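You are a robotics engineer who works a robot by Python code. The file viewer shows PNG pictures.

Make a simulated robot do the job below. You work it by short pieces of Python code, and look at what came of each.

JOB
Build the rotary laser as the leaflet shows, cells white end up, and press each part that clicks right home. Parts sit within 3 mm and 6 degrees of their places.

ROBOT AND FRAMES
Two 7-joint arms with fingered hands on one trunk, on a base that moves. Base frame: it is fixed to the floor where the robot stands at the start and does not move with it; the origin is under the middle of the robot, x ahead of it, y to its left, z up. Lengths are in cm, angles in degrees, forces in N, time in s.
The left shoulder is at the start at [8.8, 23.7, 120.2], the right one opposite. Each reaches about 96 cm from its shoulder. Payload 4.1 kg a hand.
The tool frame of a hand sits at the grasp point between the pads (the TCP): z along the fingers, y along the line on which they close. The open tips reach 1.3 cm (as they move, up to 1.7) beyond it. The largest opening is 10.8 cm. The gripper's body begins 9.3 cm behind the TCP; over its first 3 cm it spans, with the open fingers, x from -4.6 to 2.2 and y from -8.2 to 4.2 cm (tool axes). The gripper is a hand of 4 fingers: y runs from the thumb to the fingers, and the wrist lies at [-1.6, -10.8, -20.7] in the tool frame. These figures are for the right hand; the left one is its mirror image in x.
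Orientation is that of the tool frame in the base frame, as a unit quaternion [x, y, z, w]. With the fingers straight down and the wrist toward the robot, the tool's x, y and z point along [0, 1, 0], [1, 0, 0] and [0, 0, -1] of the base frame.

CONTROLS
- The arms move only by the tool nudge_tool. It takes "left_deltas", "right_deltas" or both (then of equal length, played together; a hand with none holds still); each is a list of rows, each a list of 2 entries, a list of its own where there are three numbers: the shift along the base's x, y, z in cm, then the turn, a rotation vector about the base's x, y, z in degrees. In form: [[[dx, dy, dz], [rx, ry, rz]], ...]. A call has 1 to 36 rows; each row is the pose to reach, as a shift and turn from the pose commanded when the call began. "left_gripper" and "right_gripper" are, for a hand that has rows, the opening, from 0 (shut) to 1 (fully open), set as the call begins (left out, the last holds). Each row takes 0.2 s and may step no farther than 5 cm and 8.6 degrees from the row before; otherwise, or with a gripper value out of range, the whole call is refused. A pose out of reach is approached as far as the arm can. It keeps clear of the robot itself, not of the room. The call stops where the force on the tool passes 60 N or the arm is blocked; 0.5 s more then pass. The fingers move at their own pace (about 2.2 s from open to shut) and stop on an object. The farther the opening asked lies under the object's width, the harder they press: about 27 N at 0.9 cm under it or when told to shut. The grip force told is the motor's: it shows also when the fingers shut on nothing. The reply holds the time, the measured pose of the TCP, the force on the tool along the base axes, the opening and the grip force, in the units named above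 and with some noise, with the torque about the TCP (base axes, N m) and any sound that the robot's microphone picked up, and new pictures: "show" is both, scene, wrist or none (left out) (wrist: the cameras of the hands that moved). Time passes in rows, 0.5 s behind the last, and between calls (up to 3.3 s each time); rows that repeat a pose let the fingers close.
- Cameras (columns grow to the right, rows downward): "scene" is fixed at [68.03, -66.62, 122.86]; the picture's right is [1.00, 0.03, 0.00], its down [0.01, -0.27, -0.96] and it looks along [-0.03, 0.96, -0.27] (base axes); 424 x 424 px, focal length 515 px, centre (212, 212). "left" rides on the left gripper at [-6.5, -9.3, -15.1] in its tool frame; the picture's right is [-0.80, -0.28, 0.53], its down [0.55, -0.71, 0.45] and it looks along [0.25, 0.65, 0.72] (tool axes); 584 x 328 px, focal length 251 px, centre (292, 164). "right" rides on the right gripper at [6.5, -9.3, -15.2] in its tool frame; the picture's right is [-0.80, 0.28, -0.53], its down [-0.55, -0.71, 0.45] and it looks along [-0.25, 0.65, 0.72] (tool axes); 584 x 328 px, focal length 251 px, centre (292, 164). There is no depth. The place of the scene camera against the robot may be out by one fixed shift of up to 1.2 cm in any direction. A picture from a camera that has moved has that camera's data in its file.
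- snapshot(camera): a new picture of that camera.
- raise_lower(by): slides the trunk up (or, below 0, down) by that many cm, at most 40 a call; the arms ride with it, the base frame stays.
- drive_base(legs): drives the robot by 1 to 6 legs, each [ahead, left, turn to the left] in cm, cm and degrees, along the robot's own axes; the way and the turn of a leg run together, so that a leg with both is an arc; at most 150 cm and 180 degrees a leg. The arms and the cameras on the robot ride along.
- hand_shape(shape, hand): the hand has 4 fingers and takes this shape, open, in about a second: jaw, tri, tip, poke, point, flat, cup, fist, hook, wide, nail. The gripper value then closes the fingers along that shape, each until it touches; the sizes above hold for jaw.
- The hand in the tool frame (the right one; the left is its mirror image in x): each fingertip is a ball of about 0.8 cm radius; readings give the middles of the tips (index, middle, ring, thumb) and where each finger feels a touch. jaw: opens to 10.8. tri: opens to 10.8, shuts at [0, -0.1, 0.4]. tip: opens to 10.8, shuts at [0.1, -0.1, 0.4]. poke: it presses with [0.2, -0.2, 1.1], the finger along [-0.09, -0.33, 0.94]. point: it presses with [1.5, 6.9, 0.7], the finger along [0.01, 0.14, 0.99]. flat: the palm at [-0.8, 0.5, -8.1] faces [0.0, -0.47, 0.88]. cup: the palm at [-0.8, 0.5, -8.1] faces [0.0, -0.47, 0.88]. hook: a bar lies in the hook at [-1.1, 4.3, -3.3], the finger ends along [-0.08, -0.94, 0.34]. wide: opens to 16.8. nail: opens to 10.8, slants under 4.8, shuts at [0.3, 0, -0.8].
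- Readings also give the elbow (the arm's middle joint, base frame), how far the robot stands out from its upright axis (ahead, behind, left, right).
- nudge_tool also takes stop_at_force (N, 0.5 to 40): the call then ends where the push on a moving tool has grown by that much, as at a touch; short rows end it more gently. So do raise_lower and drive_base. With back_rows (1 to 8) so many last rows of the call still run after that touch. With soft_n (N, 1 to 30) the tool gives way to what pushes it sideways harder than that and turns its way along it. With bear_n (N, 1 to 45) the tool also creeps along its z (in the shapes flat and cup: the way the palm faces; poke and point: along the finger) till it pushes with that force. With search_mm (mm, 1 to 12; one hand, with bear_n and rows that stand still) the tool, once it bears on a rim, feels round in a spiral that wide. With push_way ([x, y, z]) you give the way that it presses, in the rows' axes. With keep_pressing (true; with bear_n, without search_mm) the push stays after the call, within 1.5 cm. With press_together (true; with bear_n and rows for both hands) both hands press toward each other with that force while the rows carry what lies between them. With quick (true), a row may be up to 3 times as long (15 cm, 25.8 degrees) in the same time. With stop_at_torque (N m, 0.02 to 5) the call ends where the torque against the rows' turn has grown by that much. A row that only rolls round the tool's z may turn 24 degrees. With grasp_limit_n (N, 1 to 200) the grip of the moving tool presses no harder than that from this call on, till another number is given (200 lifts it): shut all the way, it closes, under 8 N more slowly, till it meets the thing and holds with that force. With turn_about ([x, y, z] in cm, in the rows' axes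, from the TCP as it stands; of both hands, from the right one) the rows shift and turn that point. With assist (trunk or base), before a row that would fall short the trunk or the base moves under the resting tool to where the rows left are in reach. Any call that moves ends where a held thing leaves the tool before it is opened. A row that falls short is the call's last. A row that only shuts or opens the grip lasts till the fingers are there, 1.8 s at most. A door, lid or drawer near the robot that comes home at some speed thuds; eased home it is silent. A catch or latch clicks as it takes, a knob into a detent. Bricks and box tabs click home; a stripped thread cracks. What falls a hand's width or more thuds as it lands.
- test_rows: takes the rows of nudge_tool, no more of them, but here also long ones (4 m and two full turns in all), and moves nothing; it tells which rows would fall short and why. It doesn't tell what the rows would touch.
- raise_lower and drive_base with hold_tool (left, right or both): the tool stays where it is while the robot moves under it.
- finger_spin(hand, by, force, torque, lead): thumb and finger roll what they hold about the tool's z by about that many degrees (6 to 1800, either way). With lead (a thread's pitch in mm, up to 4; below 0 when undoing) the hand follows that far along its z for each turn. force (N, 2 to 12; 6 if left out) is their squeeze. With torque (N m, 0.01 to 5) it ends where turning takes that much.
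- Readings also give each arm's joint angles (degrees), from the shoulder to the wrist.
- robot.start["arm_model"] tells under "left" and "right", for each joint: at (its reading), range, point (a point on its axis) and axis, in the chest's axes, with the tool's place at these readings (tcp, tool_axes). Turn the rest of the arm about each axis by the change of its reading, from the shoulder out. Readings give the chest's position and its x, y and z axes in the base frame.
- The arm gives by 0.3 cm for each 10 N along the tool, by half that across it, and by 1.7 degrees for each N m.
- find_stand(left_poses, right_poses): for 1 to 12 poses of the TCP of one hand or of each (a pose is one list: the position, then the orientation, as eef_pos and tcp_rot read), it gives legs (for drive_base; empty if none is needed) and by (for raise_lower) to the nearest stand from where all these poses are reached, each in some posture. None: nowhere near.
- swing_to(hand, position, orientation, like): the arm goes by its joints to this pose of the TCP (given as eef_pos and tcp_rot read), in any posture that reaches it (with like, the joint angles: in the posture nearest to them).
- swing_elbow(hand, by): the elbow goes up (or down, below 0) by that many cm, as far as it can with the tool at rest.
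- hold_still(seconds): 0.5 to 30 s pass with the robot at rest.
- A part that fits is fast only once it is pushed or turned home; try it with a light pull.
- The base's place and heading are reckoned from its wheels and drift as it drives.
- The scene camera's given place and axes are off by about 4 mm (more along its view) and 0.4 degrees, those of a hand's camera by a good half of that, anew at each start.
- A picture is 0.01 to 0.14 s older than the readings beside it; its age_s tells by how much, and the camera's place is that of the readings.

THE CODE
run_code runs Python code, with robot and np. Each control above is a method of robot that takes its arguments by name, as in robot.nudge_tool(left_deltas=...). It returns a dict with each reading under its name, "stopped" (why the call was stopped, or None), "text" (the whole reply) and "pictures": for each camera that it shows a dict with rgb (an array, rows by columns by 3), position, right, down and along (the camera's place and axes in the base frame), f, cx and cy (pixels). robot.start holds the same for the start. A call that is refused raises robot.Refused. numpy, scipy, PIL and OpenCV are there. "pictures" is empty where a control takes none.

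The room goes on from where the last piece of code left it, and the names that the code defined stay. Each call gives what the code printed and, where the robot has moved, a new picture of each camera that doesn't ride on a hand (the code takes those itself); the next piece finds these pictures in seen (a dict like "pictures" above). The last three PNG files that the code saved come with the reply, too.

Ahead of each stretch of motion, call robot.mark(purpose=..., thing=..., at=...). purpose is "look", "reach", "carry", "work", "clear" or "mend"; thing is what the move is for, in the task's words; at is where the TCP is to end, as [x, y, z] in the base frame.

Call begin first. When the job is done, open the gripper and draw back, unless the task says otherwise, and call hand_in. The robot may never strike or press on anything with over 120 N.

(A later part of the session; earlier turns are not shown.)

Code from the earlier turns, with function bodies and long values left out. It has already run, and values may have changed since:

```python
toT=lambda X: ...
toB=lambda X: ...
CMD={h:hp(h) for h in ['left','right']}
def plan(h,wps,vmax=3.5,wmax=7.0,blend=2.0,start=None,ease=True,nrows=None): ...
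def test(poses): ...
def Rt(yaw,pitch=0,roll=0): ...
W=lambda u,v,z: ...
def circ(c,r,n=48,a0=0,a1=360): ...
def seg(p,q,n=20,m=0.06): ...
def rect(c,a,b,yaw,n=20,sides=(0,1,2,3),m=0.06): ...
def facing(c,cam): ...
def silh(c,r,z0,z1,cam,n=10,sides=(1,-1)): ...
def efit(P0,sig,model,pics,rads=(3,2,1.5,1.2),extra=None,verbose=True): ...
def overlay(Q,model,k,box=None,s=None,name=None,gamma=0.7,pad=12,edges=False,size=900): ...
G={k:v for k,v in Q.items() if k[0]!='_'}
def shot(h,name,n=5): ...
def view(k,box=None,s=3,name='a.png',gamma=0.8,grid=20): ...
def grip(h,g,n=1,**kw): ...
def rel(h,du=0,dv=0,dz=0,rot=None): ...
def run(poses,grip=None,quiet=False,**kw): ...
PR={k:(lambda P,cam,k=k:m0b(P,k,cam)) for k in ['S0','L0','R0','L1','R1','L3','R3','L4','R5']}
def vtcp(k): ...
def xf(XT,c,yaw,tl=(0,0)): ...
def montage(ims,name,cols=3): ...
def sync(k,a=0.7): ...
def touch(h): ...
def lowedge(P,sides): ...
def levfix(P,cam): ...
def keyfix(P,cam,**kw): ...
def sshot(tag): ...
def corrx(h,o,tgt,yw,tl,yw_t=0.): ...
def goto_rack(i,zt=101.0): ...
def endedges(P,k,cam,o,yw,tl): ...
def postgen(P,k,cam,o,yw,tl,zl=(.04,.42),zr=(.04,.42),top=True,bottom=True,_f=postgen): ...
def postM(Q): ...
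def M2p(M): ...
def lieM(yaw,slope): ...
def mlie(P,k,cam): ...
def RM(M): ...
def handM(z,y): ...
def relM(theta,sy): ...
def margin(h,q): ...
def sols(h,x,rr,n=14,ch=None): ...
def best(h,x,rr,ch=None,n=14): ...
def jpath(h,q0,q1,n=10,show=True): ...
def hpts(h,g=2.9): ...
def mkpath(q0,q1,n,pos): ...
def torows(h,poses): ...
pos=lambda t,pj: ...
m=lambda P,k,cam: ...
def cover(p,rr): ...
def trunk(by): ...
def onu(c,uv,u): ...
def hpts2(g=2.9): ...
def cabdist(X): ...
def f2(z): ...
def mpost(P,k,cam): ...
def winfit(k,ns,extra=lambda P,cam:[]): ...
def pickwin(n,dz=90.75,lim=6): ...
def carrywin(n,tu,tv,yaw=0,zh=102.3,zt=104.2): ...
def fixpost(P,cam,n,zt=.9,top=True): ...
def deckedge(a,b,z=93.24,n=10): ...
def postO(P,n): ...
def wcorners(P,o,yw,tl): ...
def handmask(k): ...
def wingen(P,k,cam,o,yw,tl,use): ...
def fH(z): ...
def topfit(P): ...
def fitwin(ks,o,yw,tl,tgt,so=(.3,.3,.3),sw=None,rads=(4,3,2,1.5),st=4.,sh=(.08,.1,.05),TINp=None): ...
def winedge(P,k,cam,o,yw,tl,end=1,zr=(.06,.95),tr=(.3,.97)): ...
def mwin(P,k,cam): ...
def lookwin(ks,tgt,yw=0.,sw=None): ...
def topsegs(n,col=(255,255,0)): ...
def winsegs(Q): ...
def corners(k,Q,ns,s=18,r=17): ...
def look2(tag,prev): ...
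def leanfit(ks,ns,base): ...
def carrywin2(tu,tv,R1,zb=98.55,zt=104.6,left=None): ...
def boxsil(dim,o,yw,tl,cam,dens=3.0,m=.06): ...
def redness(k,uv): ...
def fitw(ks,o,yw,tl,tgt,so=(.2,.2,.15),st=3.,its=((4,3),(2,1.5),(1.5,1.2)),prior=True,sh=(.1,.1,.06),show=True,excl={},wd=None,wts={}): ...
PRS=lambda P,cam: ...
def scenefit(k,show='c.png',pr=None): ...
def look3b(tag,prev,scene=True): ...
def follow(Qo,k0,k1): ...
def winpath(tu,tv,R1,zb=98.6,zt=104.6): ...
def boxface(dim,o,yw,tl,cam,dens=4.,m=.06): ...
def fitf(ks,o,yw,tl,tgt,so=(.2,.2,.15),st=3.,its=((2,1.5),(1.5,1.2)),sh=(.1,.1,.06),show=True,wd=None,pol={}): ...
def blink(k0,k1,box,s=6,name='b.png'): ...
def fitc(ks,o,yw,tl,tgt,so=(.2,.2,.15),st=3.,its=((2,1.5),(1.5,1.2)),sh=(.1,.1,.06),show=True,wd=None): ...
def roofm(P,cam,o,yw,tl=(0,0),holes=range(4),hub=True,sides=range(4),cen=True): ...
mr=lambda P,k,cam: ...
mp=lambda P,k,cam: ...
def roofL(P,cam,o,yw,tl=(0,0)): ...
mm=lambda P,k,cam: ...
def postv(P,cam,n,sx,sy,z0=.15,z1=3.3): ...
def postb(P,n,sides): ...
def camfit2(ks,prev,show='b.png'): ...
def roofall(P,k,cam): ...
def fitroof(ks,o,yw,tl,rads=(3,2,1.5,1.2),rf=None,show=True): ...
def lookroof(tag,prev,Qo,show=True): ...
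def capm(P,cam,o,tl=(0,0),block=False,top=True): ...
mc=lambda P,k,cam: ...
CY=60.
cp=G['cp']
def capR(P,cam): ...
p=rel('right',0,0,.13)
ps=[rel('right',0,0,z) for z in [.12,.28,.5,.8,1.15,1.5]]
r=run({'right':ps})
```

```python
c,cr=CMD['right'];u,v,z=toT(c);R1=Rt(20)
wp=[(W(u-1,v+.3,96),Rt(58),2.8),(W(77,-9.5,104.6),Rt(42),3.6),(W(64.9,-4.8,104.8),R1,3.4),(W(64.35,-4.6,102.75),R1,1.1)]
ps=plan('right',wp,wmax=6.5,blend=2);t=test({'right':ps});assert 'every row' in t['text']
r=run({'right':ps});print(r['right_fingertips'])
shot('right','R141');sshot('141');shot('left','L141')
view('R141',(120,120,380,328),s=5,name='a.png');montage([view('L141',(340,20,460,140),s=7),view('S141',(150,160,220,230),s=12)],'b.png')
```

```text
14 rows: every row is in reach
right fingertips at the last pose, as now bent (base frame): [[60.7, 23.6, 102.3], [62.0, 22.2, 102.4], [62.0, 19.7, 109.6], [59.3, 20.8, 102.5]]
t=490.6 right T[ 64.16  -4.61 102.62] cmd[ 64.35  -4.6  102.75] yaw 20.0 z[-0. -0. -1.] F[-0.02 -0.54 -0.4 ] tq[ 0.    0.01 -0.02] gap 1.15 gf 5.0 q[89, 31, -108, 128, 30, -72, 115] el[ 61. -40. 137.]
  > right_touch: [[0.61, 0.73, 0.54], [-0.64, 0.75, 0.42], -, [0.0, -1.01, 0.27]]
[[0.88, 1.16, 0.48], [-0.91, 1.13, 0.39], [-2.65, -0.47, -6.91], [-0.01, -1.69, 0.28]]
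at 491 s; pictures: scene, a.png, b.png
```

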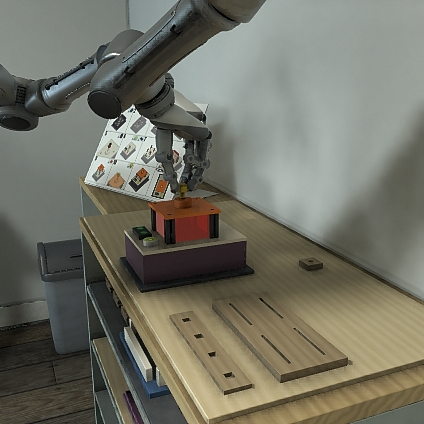

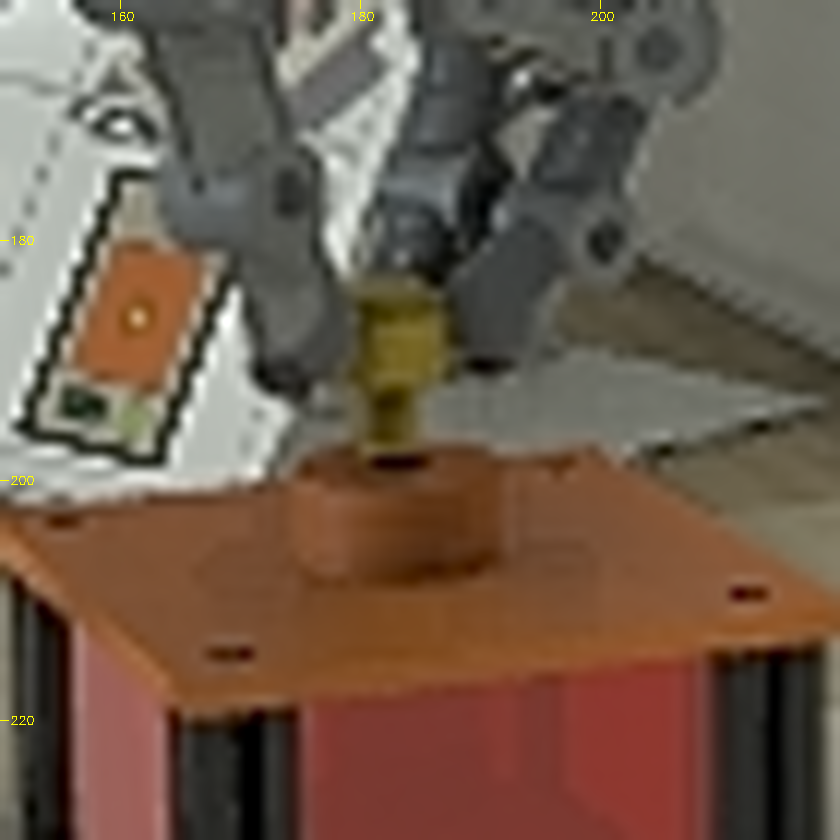

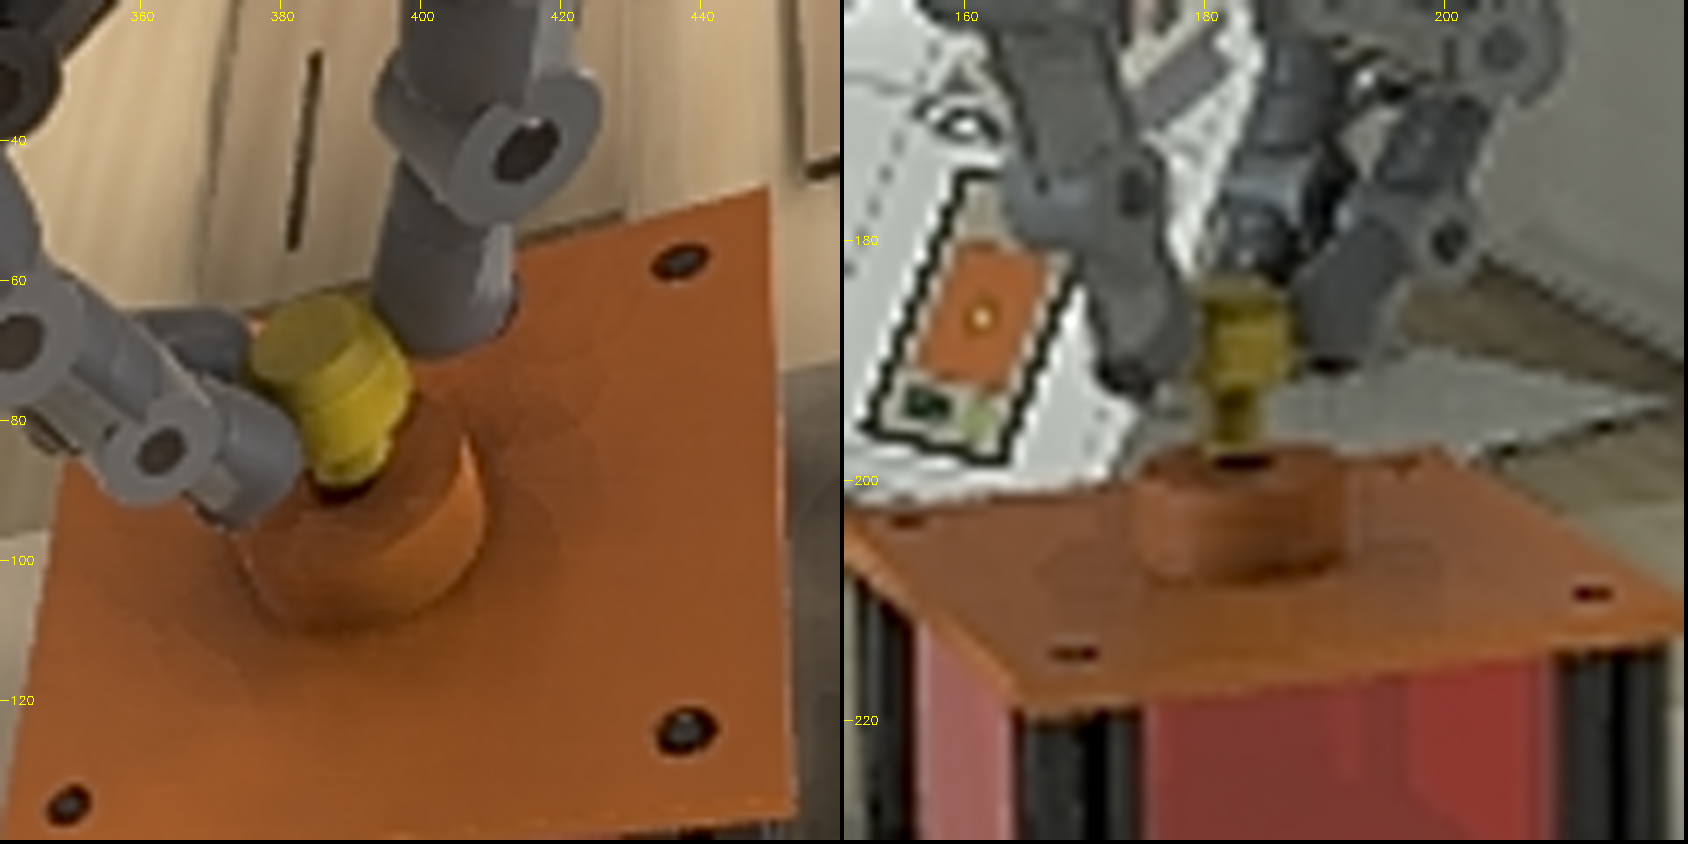

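```python
def roofR(P,cam):
    a=P['rf'][0];h=a/2;o=P['rz']
    return roofm(P,cam,o,.08,holes=(1,2),hub=False,sides=(),cen=False)+[('rt',xf(seg([3,h,0],[-h,h,0],14),o,.08),0),('rb',xf(rect([0,0,-P['rf'][1]],a,a,0,16,(2,)),o,.08),0)]
PR['R141']=lambda P,cam:roofR(P,cam)+keyfix(P,cam)+levfix(P,cam)+[deckedge((73.5,1.9),(55,1.9),n=22)]
def roofL2(P,cam):
    a=P['rf'][0];h=a/2;o=P['rz']
    return roofm(P,cam,o,.08,holes=(0,1,2),hub=False,sides=(2,),cen=False)+[('rt',xf(seg([h,0,0],[h,h,0],8),o,.08),0),('rt',xf(seg([-h,-h,0],[-2,-h,0],6),o,.08),0)]
PR['L141']=lambda P,cam:roofL2(P,cam)+keyfix(P,cam)+levfix(P,cam)+lowedge(P,(1,))
camfit2(['R141','L141'],[None,'L137'])
G['pl']=np.array([.44,1.15])
YB=(.1,.9,-.9)
def capall(P,k,cam):
    r_,h_,rt,ht=P['cd'];rp,Lp=P['pl'];o,tl=P['o'],P['tl'];an=facing([o[0],o[1],0],cam)[0];cam2=dict(cam);cam2['position']=cam['position']-toB(o);X=lambda a:xf(a,o,0,tl)
    if k[0]=='R': return [('cb',X(circ([0,0,Lp],r_,12,an-85,an+15)),1,(1,1,0)),('ct',X(circ([0,0,Lp+h_],r_,12,an+150,an+265)),1,(1,1,0)),('cu',X(circ([0,0,Lp+h_+ht],rt,10,an-100,an+40)),0),('cs',X(circ([0,0,Lp+h_],r_,8,an-70,an+20)),0)]
    if k[0]=='L': return [('cb',X(circ([0,0,Lp],r_,6,an-88,an-35)),1,(0,1,0)),('ct',X(circ([0,0,Lp+h_+ht],rt,8,an+130,an+230)),1,(0,1,-1)),('cs',X(circ([0,0,Lp+h_],r_,8,an-60,an+40)),-1),('pb',X(circ([0,0,0.05],rp,9,an-85,an+85)),1,(0,1,0)),('cv',X(silh([0,0],r_,Lp,Lp+h_,cam2,5,sides=(-1,))),1,(0,1,-1))]
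    return [('ps',X(silh([0,0],rp,.15,Lp-.25,cam2,5)),-1),('cv',X(silh([0,0],r_,Lp,Lp+h_,cam2,4)),1,(.5,.5,-1))]
x,rr=vtcp('R141');o=toT(x+rr.apply([0,-.05,2.55]));print(o)
Q=efit({**G,'o':o,'tl':np.zeros(2)},{'o':[.15,.15,.2],'tl':[3.,3.],'pl':[.04,.15]},capall,['R141','L141','S141'],rads=(3,2,1.5,1.2))
montage([overlay(Q,capall,k,size=620,pad=10) for k in ['R141','L141','S141']],'a.png');print('to hole',G['rz'][:2]-Q['o'][:2],'above hub',Q['o'][2]-G['rz'][2]-1.41)
```

```text
edges 319 median |res| px 0.14
   exR141 [-0.12  0.05 -0.02 -0.13 -0.05  0.09] +- [0.04 0.04 0.04 0.09 0.1  0.07]
   exL141 [-0.08  0.03 -0.01  0.04  0.    0.11] +- [0.02 0.02 0.02 0.04 0.04 0.03]
R141 vTCP [ 64.27  -4.61 102.54] [-0.09 -0.17 19.97]
L141 vTCP [ 69.05   9.93 103.94] [ -0.15  -0.02 -55.22]
[64.23 -4.63 99.99]
edges 64 median |res| px 0.16
   o [ 64.14  -4.56 100.01] +- [0.03 0.04 0.06]
   tl [0.47 0.29] +- [0.91 1.13]
   pl [0.44 1.18] +- [0.03 0.06]
to hole [ 0.18 -0.04] above hub 0.26022499917966635
at 491 s; pictures: b.png, a.png
```

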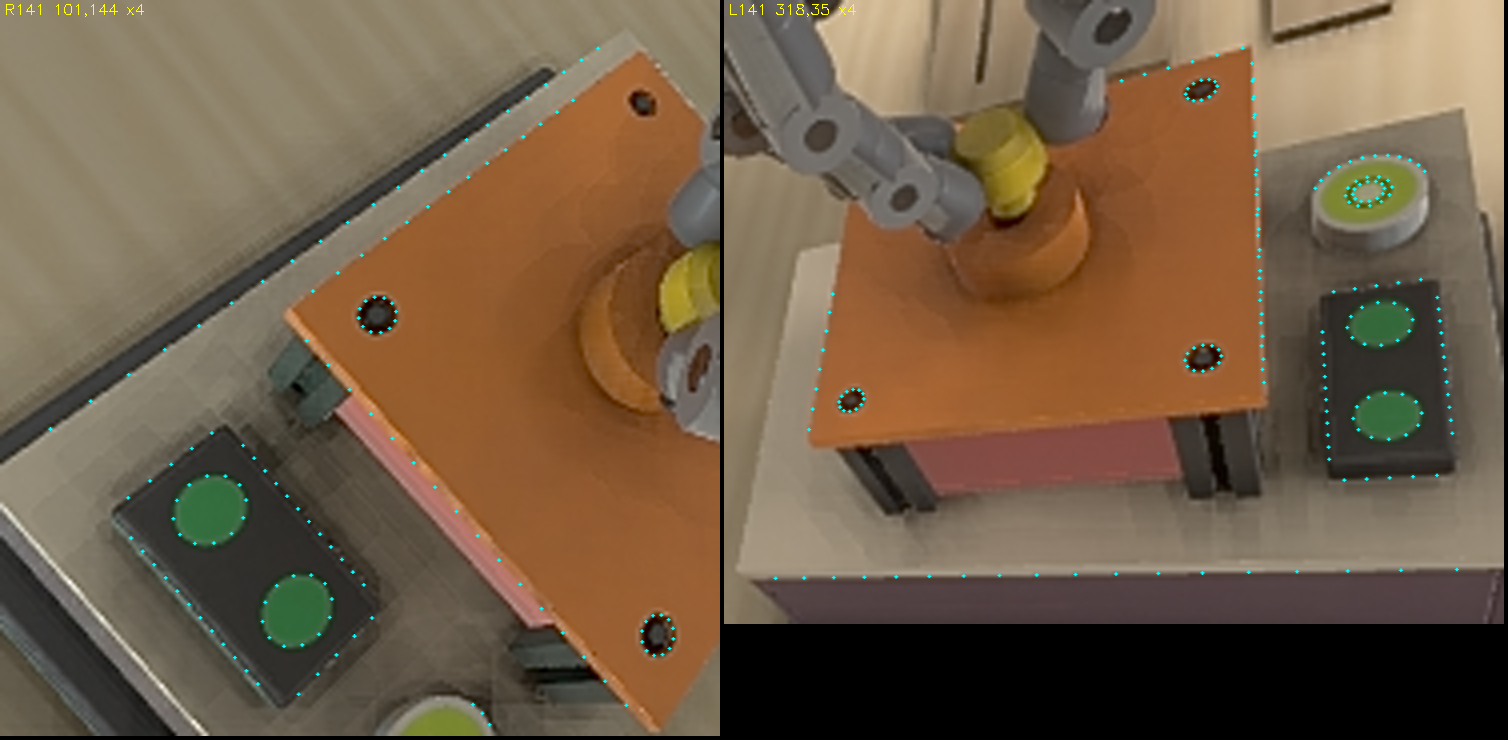

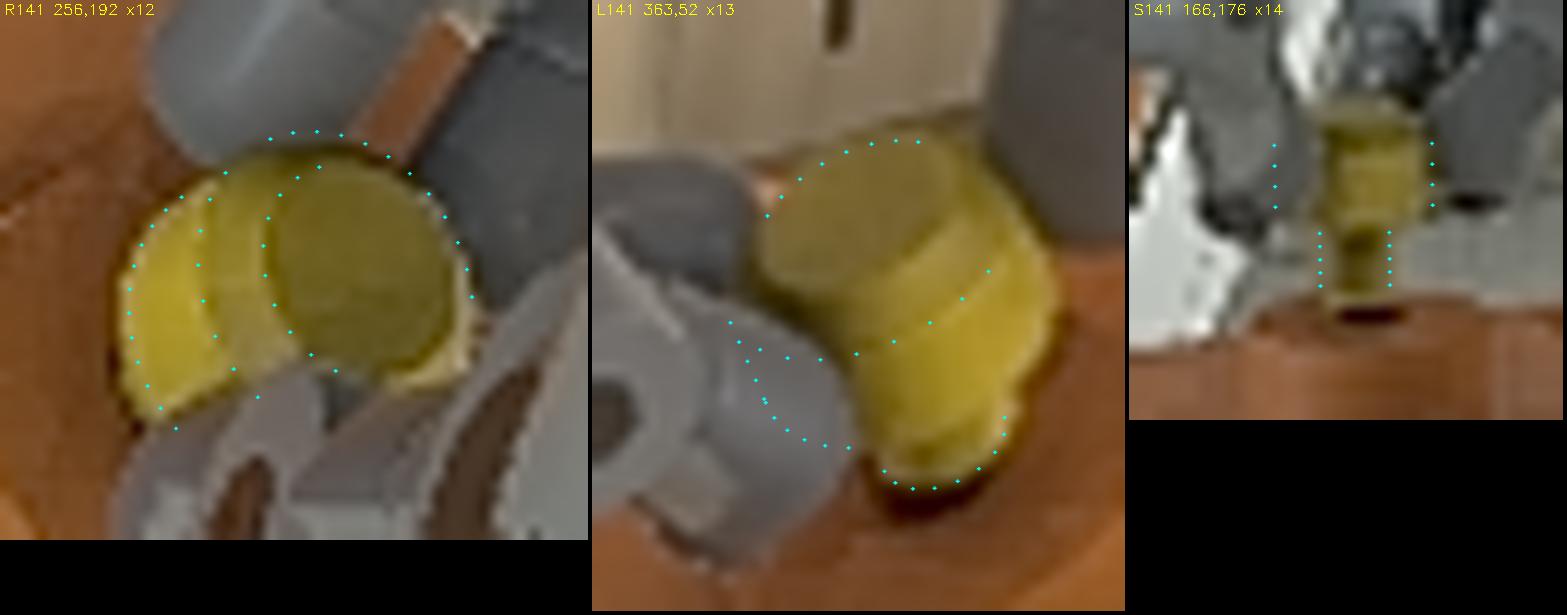

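```python
def capall(P,k,cam):
    r_,h_,rt,ht=P['cd'];rp,Lp=P['pl'];o,tl=P['o'],P['tl'];an=facing([o[0],o[1],0],cam)[0];cam2=dict(cam);cam2['position']=cam['position']-toB(o);X=lambda a:xf(a,o,0,tl)
    if k[0]=='R': return [('cb',X(circ([0,0,Lp],r_,12,an-80,an+15)),1,(1,1,0)),('ct',X(circ([0,0,Lp+h_],r_,7,an+135,an+195)),1,(1,1,0)),('cu',X(circ([0,0,Lp+h_+ht],rt,8,an-50,an+30)),-1),('cu',X(circ([0,0,Lp+h_+ht],rt,6,an+90,an+170)),-1),('cs',X(circ([0,0,Lp+h_],r_,8,an-60,an+15)),-1)]
    if k[0]=='L':
        L=[('cb',X(circ([0,0,Lp],r_,6,an+40,an+88)),1,(0,1,0)),('ct',X(circ([0,0,Lp+h_+ht],rt,8,an+140,an+240)),1,(0,1,-1)),('cs',X(circ([0,0,Lp+h_],r_,8,an-20,an+70)),-1),('cu',X(circ([0,0,Lp+h_+ht],rt,8,an-10,an+80)),-1),('cv',X(silh([0,0],r_,Lp,Lp+h_,cam2,5,sides=(1,))),1,(0,1,0))]
        if o[2]>99.75: L.append(('pb',X(circ([0,0,0.05],rp,9,an-70,an+85)),1,(0,1,0)))
        return L
    return [('ps',X(silh([0,0],rp,max(.15,99.95-o[2]),Lp-.25,cam2,5)),1,(0,0,-1))]
def fitcap(ks,o,tl,free={}):
    Q=efit({**G,'o':np.array(o,float),'tl':np.array(tl,float)},{'o':[.15,.15,.15],'tl':[3.,3.],**free},capall,ks,rads=(2.5,2,1.5,1.2))
    montage([overlay(Q,capall,k,size=620,pad=10) for k in ks],'a.png');print('to hole',G['rz'][:2]-Q['o'][:2],'above hub',round(Q['o'][2]-G['rz'][2]-1.41,2));Q['yw']=0.;return Q
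Q=fitcap(['R141','L141','S141'],Q['o'],Q['tl'],{'pl':[.04,.15],'cd':[.02,.05,.03,.05]})
```

```text
edges 82 median |res| px 0.17
   o [ 64.09  -4.54 100.02] +- [0.03 0.04 0.06]
   tl [ 1.08 -0.34] +- [1.09 1.15]
   pl [0.44 1.15] +- [0.03 0.06]
   cd [1.   0.94 0.69 0.27] +- [0.01 0.04 0.02 0.03]
to hole [ 0.23 -0.06] above hub 0.27
at 491 s; pictures: a.png
```

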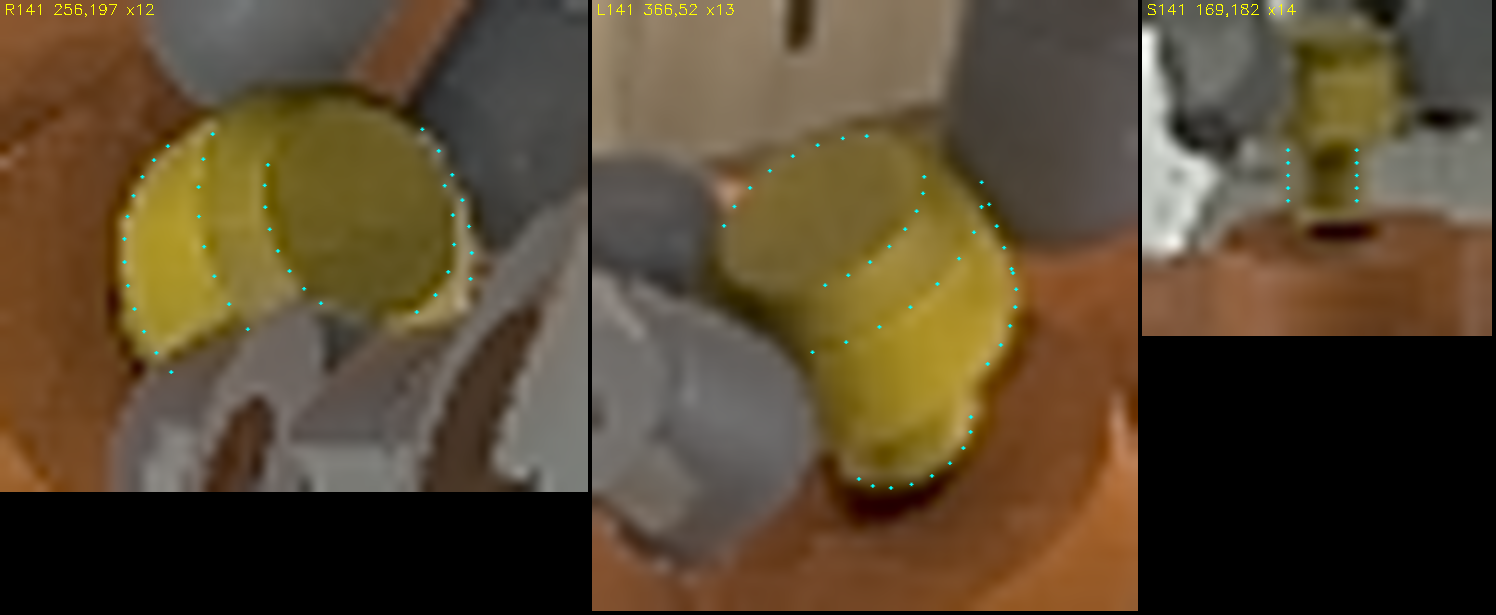

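```python
G['pl']=Q['pl'].copy();G['cd']=Q['cd'].copy()
def lookcap(tag,prev,Qo):
    ks=['R'+tag,'L'+tag];shot('right',ks[0]);shot('left',ks[1]);sshot(tag)
    PR[ks[0]]=PR['R'+prev];PR[ks[1]]=PR['L'+prev];camfit2(ks,[None,'L'+prev],show=None)
    f=follow(Qo,'R'+prev,ks[0]);print(f)
    return fitcap(ks+['S'+tag],f[0],f[2])
p=rel('right',.14,-.035,-.1)
r=run({'right':[p,p]},stop_at_force=2.5)
Q=lookcap('142','141',Q)
```

```text
t=491.2 right T[ 64.32  -4.62 102.58] cmd[ 64.49  -4.63 102.65] yaw 20.1 z[ 0.  0. -1.] F[-0.03  0.67 -0.3 ] tq[ 0.02 -0.04  0.  ] gap 1.15 gf 5.0 q[89, 31, -108, 128, 30, -72, 115] el[ 61. -40. 137.]
  > right_touch: [[0.63, 0.6, 0.52], [-0.62, 0.71, 0.46], -, [0.05, -0.99, 0.32]]
edges 316 median |res| px 0.14
   exR142 [-0.05  0.01  0.   -0.09 -0.01  0.09] +- [0.04 0.04 0.04 0.09 0.09 0.07]
   exL142 [-0.08  0.03 -0.01  0.05  0.01  0.12] +- [0.02 0.02 0.02 0.04 0.04 0.03]
R142 vTCP [ 64.45  -4.64 102.45] [ 0.01 -0.07 20.01]
L142 vTCP [ 69.05   9.94 103.94] [ -0.15  -0.01 -55.22]
(array([64.27, -4.56, 99.93]), np.float64(0.04481778956831732), array([ 1.2 , -0.42]))
edges 79 median |res| px 0.15
   o [64.24 -4.57 99.94] +- [0.02 0.03 0.03]
   tl [1.79 0.07] +- [0.79 0.9 ]
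to hole [ 0.08 -0.03] above hub 0.19
at 491 s; pictures: scene, a.png
```

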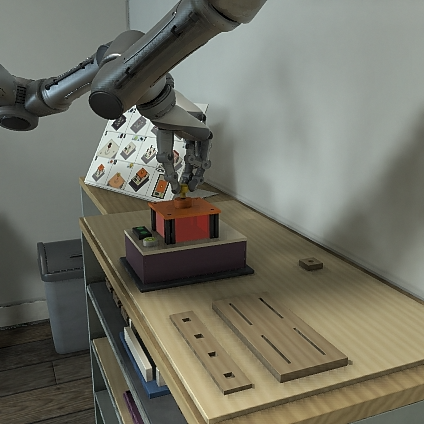

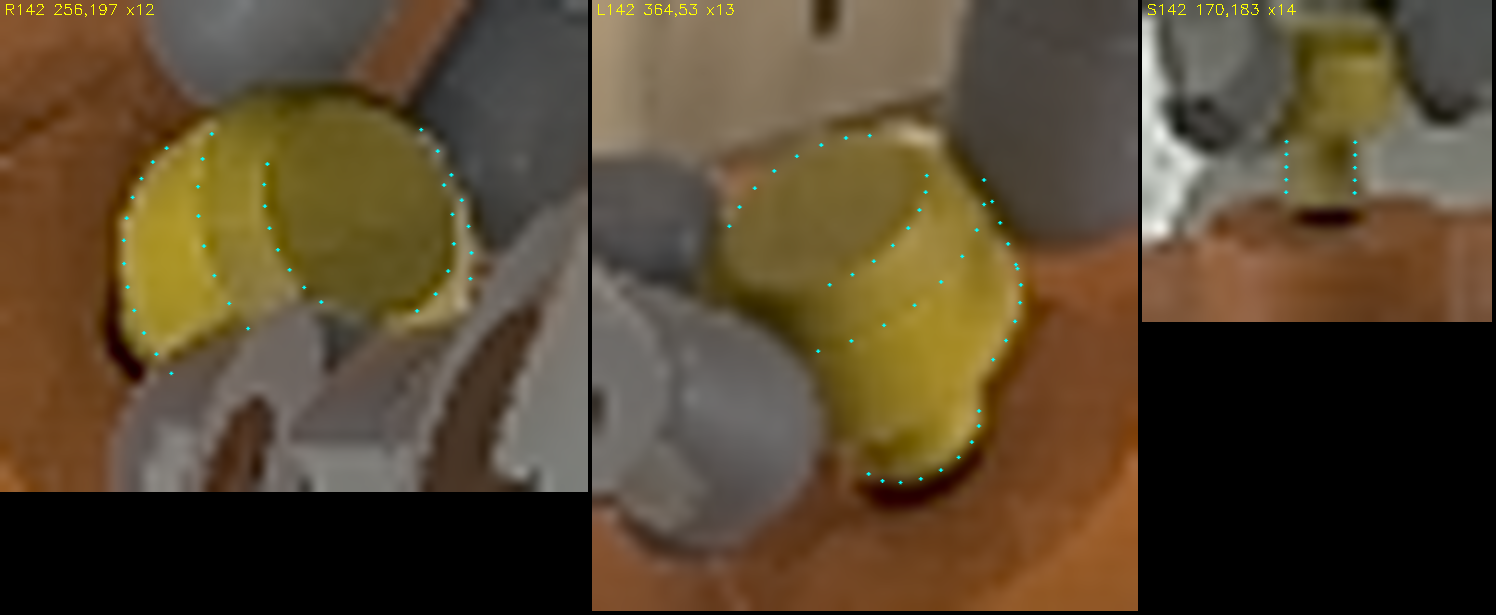

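```python
ps=[rel('right',.05,-.02,-z) for z in [.06,.15,.25,.36,.5,.65,.8]]
r=run({'right':ps},stop_at_force=2.5)
Q=lookcap('143','142',Q)
```

```text
t=493.2 right T[ 64.5   -4.62 102.18] cmd[ 64.5   -4.62 102.18] yaw 20.1 z[ 0.  0. -1.] F[-0.7  -0.34 -0.4 ] tq[-0.    0.02 -0.04] gap 1.15 gf 5.2 q[88, 31, -109, 127, 29, -71, 114] el[ 61. -40. 137.]
  > right_touch: [[0.66, 0.65, 0.55], [-0.61, 0.74, 0.28], -, [0.01, -1.13, 0.44]]
  > stopped in row 7 (right hand): the force on the tool changed by as much as was asked; the commanded pose now lies on the row's line, as far along as the tool got
edges 315 median |res| px 0.14
   exR143 [ 0.01  0.05 -0.01 -0.13  0.02  0.07] +- [0.04 0.04 0.04 0.09 0.1  0.07]
   exL143 [-0.09  0.03 -0.02  0.05  0.01  0.12] +- [0.02 0.02 0.02 0.04 0.04 0.03]
R143 vTCP [ 64.64  -4.64 102.06] [ 0.03 -0.11 20.07]
L143 vTCP [ 69.04   9.93 103.95] [ -0.15  -0.02 -55.24]
(array([64.43, -4.58, 99.56]), np.float64(0.05190666228114239), array([1.75, 0.04]))
edges 71 median |res| px 0.18
   o [64.35 -4.56 99.61] +- [0.04 0.04 0.04]
   tl [ 2.75 -0.3 ] +- [1.07 1.14]
to hole [-0.03 -0.04] above hub -0.14
at 493 s; pictures: scene, a.png
```

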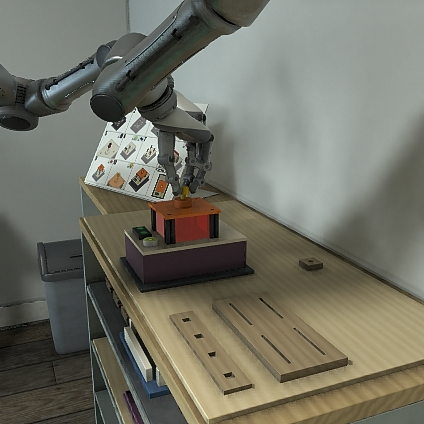

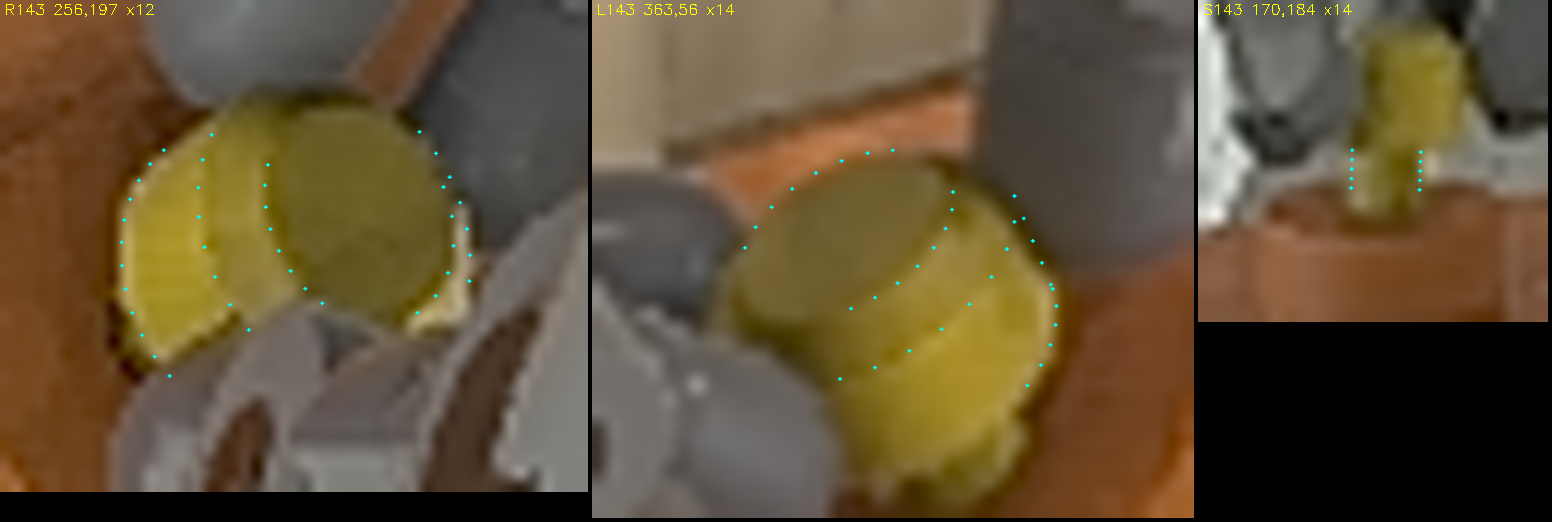

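```python
ps=[rel('right',-.075,-.025,-z) for z in [-.02,.03,.12,.24,.38,.52,.66]]
r=run({'right':ps},stop_at_force=2.5)
Q=lookcap('144','143',Q)
```

```text
t=495.1 right T[ 64.38  -4.57 101.61] cmd[ 64.42  -4.65 101.52] yaw 20.1 z[ 0.  0. -1.] F[ 0.38 -0.39  0.4 ] tq[ 0.01 -0.01  0.03] gap 1.15 gf 4.9 q[87, 31, -109, 127, 28, -72, 114] el[ 62. -41. 136.]
  > right_touch: [[0.6, 0.65, 0.47], [-0.54, 0.63, 0.4], -, [0.02, -1.04, 0.3]]
edges 316 median |res| px 0.14
   exR144 [-0.03 -0.07  0.08 -0.03 -0.   -0.  ] +- [0.03 0.03 0.04 0.09 0.09 0.07]
   exL144 [-0.09  0.03 -0.02  0.06  0.02  0.13] +- [0.02 0.02 0.02 0.04 0.04 0.03]
R144 vTCP [ 64.44  -4.67 101.45] [-0.01 -0.18 19.94]
L144 vTCP [ 69.04   9.94 103.95] [ -0.15  -0.01 -55.24]
(array([64.15, -4.59, 99.  ]), np.float64(-0.12634324649083298), array([ 2.67, -0.27]))
edges 59 median |res| px 0.15
   o [64.23 -4.62 98.94] +- [0.04 0.04 0.04]
   tl [1.68 0.38] +- [1.14 1.26]
to hole [0.09 0.02] above hub -0.81
at 495 s; pictures: scene, a.png
```

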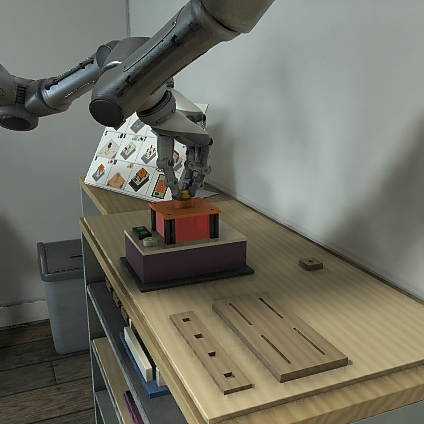

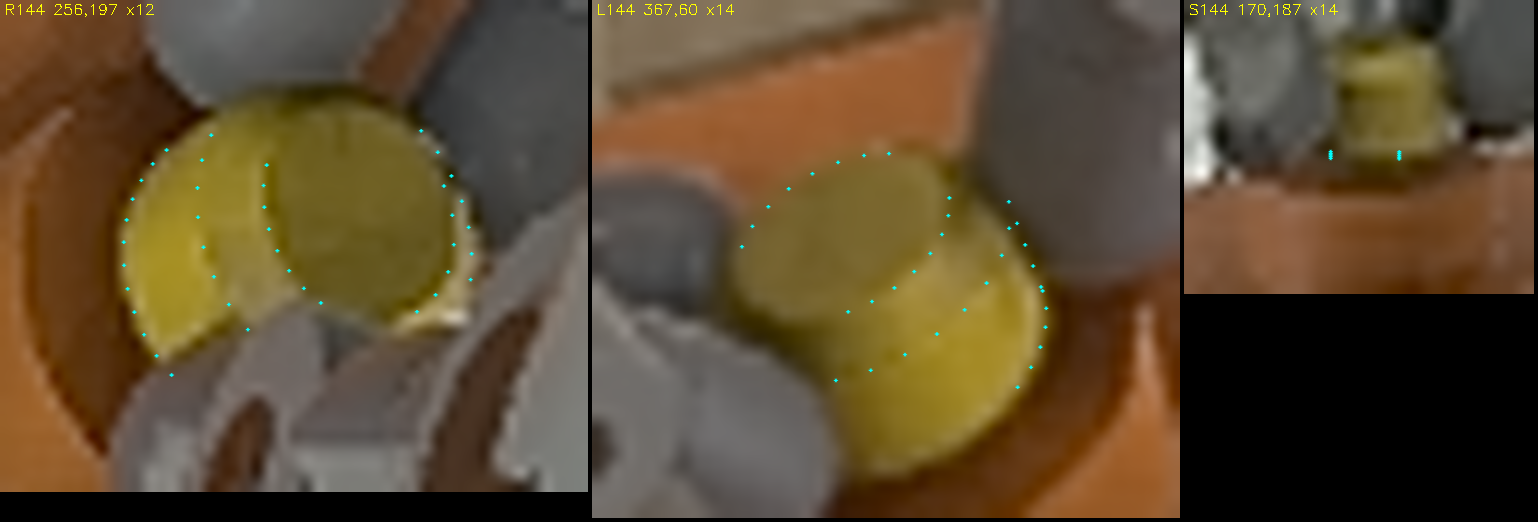

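```python
robot.mark(purpose="work",thing="the yellow cap, pressed home",at=W(64.44,-4.66,101.05).tolist())
ps=[rel('right',0,0,-z) for z in [.1,.19,.26,.32,.37,.42,.47,.52]]
r=run({'right':ps},stop_at_force=4)
Q=lookcap('145','144',Q)
```

```text
t=496.9 right T[ 64.44  -4.46 101.43] cmd[ 64.44  -4.46 101.43] yaw 20.1 z[ 0.  0. -1.] F[ 0.09 -0.04 -0.2 ] tq[-0.03 -0.01  0.03] gap 1.16 gf 5.3 q[87, 31, -109, 127, 28, -72, 114] el[ 62. -40. 136.]
  > right_touch: [[0.62, 0.73, 0.51], [-0.59, 0.77, 0.36], -, [-0.01, -1.01, 0.29]]
  > stopped in row 7 (right hand): the force on the tool changed by as much as was asked; the commanded pose now lies on the row's line, as far along as the tool got
edges 315 median |res| px 0.14
   exR145 [-0.04 -0.04  0.07 -0.04 -0.01  0.08] +- [0.03 0.03 0.04 0.09 0.09 0.07]
   exL145 [-0.09  0.03 -0.02  0.06  0.02  0.13] +- [0.02 0.02 0.02 0.04 0.04 0.03]
R145 vTCP [ 64.49  -4.6  101.27] [-0.07 -0.12 19.99]
L145 vTCP [ 69.04   9.92 103.96] [ -0.15  -0.02 -55.26]
(array([64.28, -4.56, 98.76]), np.float64(0.05421582267328907), array([1.73, 0.44]))
edges 60 median |res| px 0.15
   o [64.28 -4.57 98.78] +- [0.04 0.04 0.04]
   tl [1.45 0.46] +- [1.08 1.23]
to hole [ 0.04 -0.03] above hub -0.97
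at 497 s; pictures: scene, a.png
```

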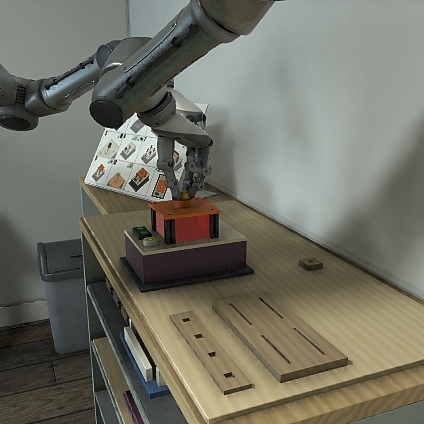

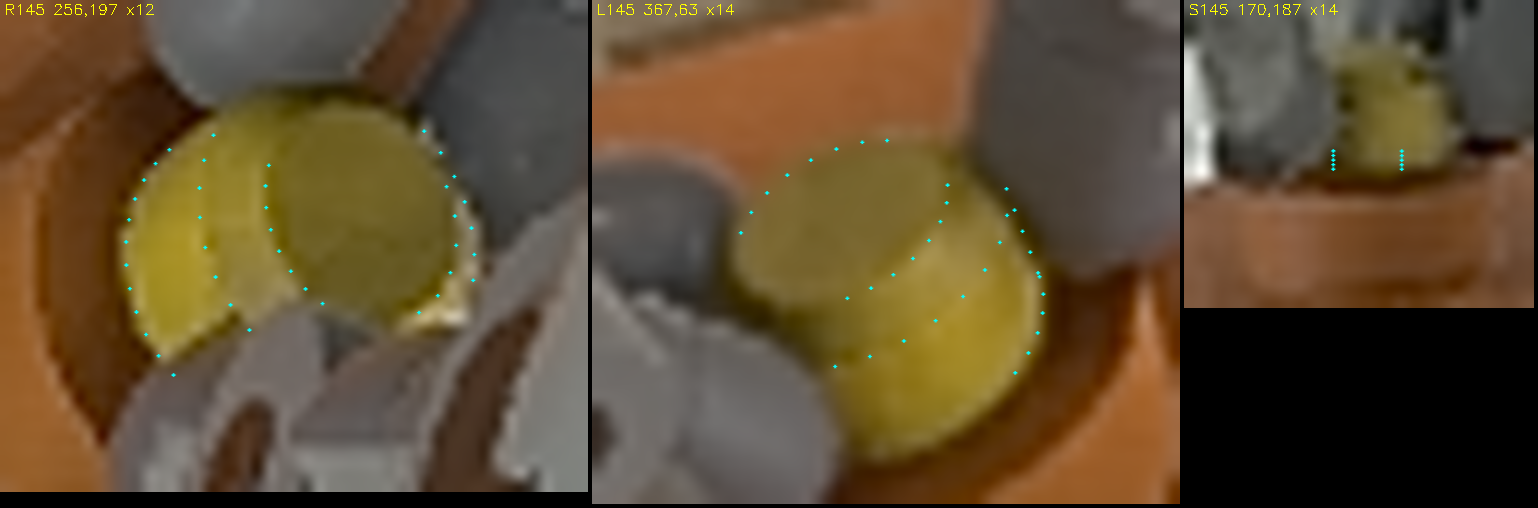

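```python
ps=[rel('right',0,0,z) for z in [.03,.1,.17]]
r=run({'right':ps},grip={'right':0.18});print(r['right_fingertips'])
Q=lookcap('146','145',Q)
view('S146',(160,175,210,215),s=16,name='b.png')
```

```text
t=498.5 right T[ 64.32  -4.59 101.59] cmd[ 64.44  -4.46 101.6 ] yaw 20.1 z[ 0.  0. -1.] F[ 0.43 -0.52  0.5 ] tq[-0.01  0.02 -0.04] gap 1.81 gf 0.0 q[87, 31, -109, 127, 28, -72, 114] el[ 61. -40. 136.]
[[1.01, 1.72, 0.49], [-0.88, 1.7, 0.38], [-2.74, -0.73, -6.09], [-0.1, -1.92, 0.41]]
edges 319 median |res| px 0.13
   exR146 [-0.05  0.05  0.12 -0.1   0.02  0.11] +- [0.03 0.03 0.04 0.09 0.1  0.07]
   exL146 [-0.09  0.03 -0.02  0.06  0.02  0.14] +- [0.02 0.02 0.02 0.04 0.04 0.03]
R146 vTCP [ 64.43  -4.67 101.4 ] [-0.03 -0.11 20.04]
L146 vTCP [ 69.05   9.94 103.96] [ -0.15  -0.02 -55.26]
(array([64.23, -4.63, 98.91]), np.float64(0.042254322970431434), array([1.46, 0.43]))
edges 64 median |res| px 0.16
   o [64.26 -4.56 98.75] +- [0.04 0.05 0.03]
   tl [ 1.7  -0.68] +- [1.23 1.3 ]
to hole [ 0.06 -0.04] above hub -1.0
at 498 s; pictures: scene, a.png, b.png
```

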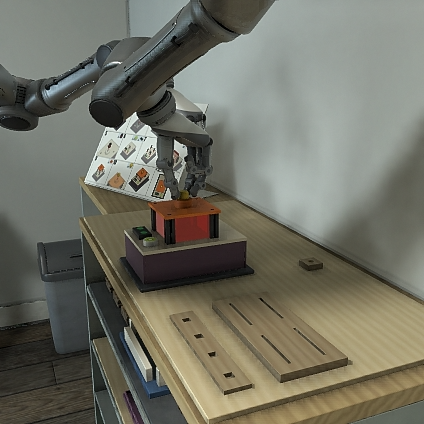

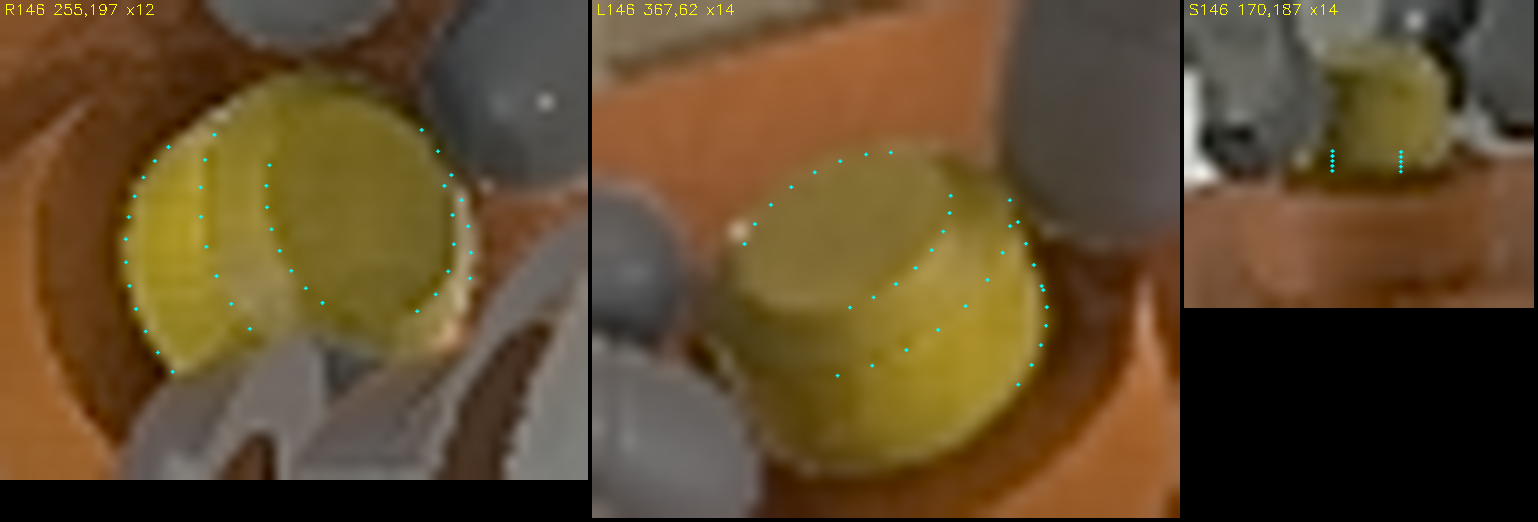

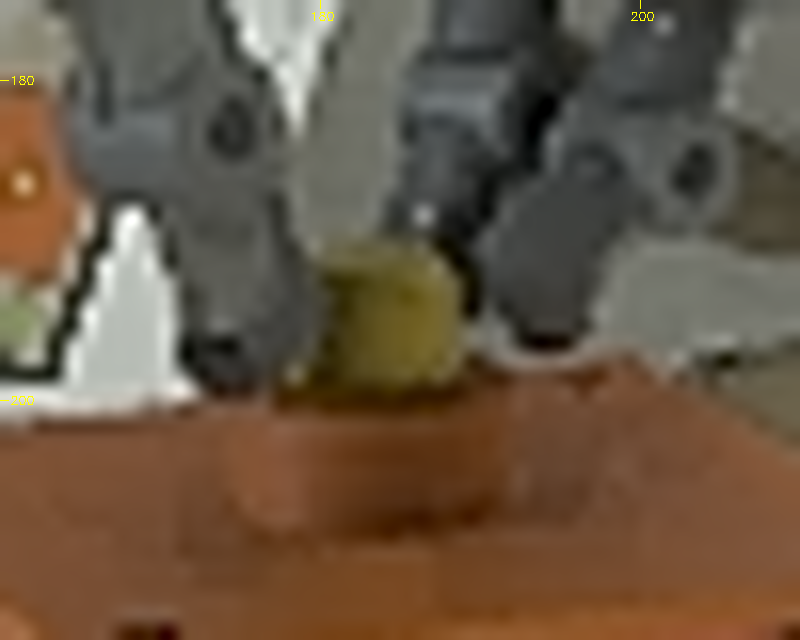

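```python
p=rel('right',.02,.02,.12)
r=run({'right':[p,p,p]},grip={'right':0.0},grasp_limit_n=5);print(r['right_fingertips']);touch('right')
Q=lookcap('147','146',Q)
```

```text
t=499.6 right T[ 64.35  -4.63 101.83] cmd[ 64.46  -4.44 101.72] yaw 20.1 z[ 0.  0. -1.] F[ 0.9  -0.18 -0.4 ] tq[0.04 0.01 0.01] gap 0.81 gf 3.6 q[87, 31, -109, 127, 28, -72, 114] el[ 61. -41. 136.]
  > right_mean force: [-0.31, -0.25, -0.02]
  > right_touch: [[0.61, 0.73, 0.55], [-0.6, 0.85, 0.48], -, [0.02, -0.98, 0.56]]
[[1.0, 1.27, 0.52], [-0.84, 1.37, 0.51], [-2.74, -0.76, -6.31], [-0.02, -1.69, 0.31]]
right touch (array([-0.07,  0.01]), np.float64(0.9930098474873289)) [[1.0, 1.27, 0.52], [-0.84, 1.37, 0.51], [-2.74, -0.76, -6.31], [-0.02, -1.69, 0.31]]
edges 316 median |res| px 0.14
   exR147 [-0.06 -0.11  0.03 -0.02 -0.02  0.06] +- [0.04 0.04 0.04 0.09 0.1  0.07]
   exL147 [-0.1   0.03 -0.02  0.07  0.03  0.14] +- [0.02 0.02 0.02 0.04 0.04 0.03]
R147 vTCP [ 64.47  -4.69 101.54] [ 0.02 -0.19 19.98]
L147 vTCP [ 69.02   9.92 103.97] [ -0.14  -0.03 -55.27]
(array([64.3 , -4.57, 98.89]), np.float64(-0.05080248302305845), array([ 1.63, -0.75]))
edges 61 median |res| px 0.16
   o [64.3  -4.57 98.79] +- [0.04 0.05 0.04]
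   tl [ 1.98 -0.83] +- [1.22 1.43]
to hole [ 0.02 -0.03] above hub -0.96
at 500 s; pictures: scene, a.png
```

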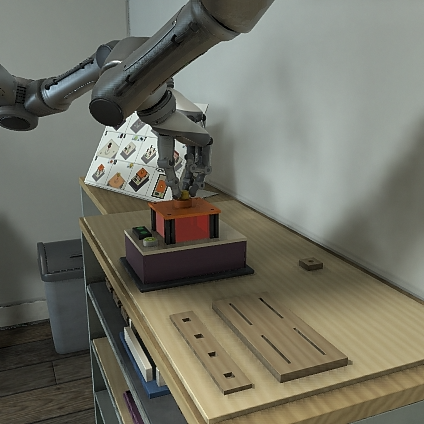

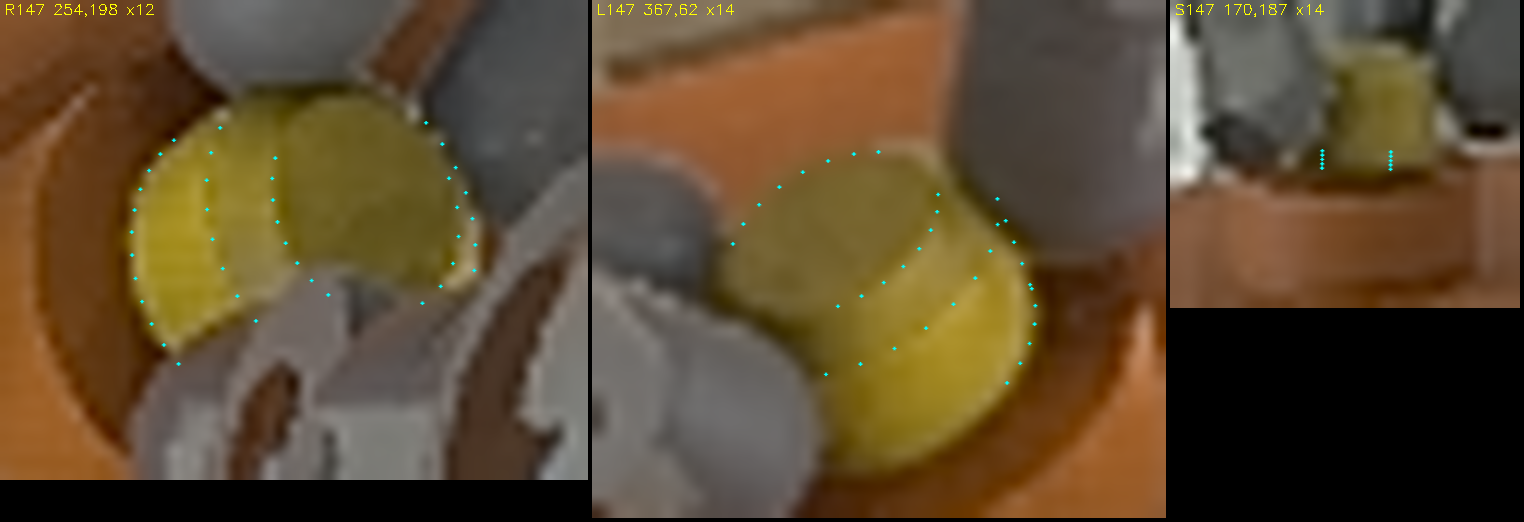

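```python
ps=[rel('right',0,0,-z) for z in [.07,.13,.18,.23,.27,.31,.34,.34,.34]]
r=run({'right':ps},stop_at_force=7);print(r['right_fingertips'])
Q=lookcap('148','147',Q)
```

```text
t=501.9 right T[ 64.21  -4.53 101.51] cmd[ 64.46  -4.44 101.38] yaw 20.1 z[ 0. -0. -1.] F[ 0.1  -0.26  5.5 ] tq[ 0.01 -0.    0.03] gap 0.87 gf 5.0 q[87, 31, -109, 127, 28, -72, 114] el[ 62. -40. 136.]
  > right_mean force: [0.2, 0.5, 5.54]
  > right_touch: [[0.68, 0.84, 0.51], [-0.64, 0.85, 0.48], -, [0.14, -1.01, 0.36]]
[[1.0, 1.27, 0.52], [-1.02, 1.29, 0.42], [-2.72, -0.58, -6.9], [-0.02, -1.69, 0.31]]
edges 320 median |res| px 0.14
   exR148 [ 0.01  0.06  0.05 -0.11  0.02  0.03] +- [0.04 0.04 0.04 0.09 0.1  0.07]
   exL148 [-0.09  0.04 -0.01  0.07  0.03  0.14] +- [0.02 0.02 0.02 0.04 0.04 0.03]
R148 vTCP [ 64.42  -4.65 101.34] [ 0.08 -0.17 20.07]
L148 vTCP [ 69.03   9.93 103.95] [ -0.15  -0.02 -55.27]
(array([64.25, -4.53, 98.59]), np.float64(0.08732601303084593), array([ 2.01, -0.88]))
edges 57 median |res| px 0.17
   o [64.29 -4.55 98.72] +- [0.04 0.04 0.04]
   tl [ 1.63 -0.9 ] +- [1.18 1.37]
to hole [ 0.03 -0.05] above hub -1.03
at 502 s; pictures: scene, a.png
```

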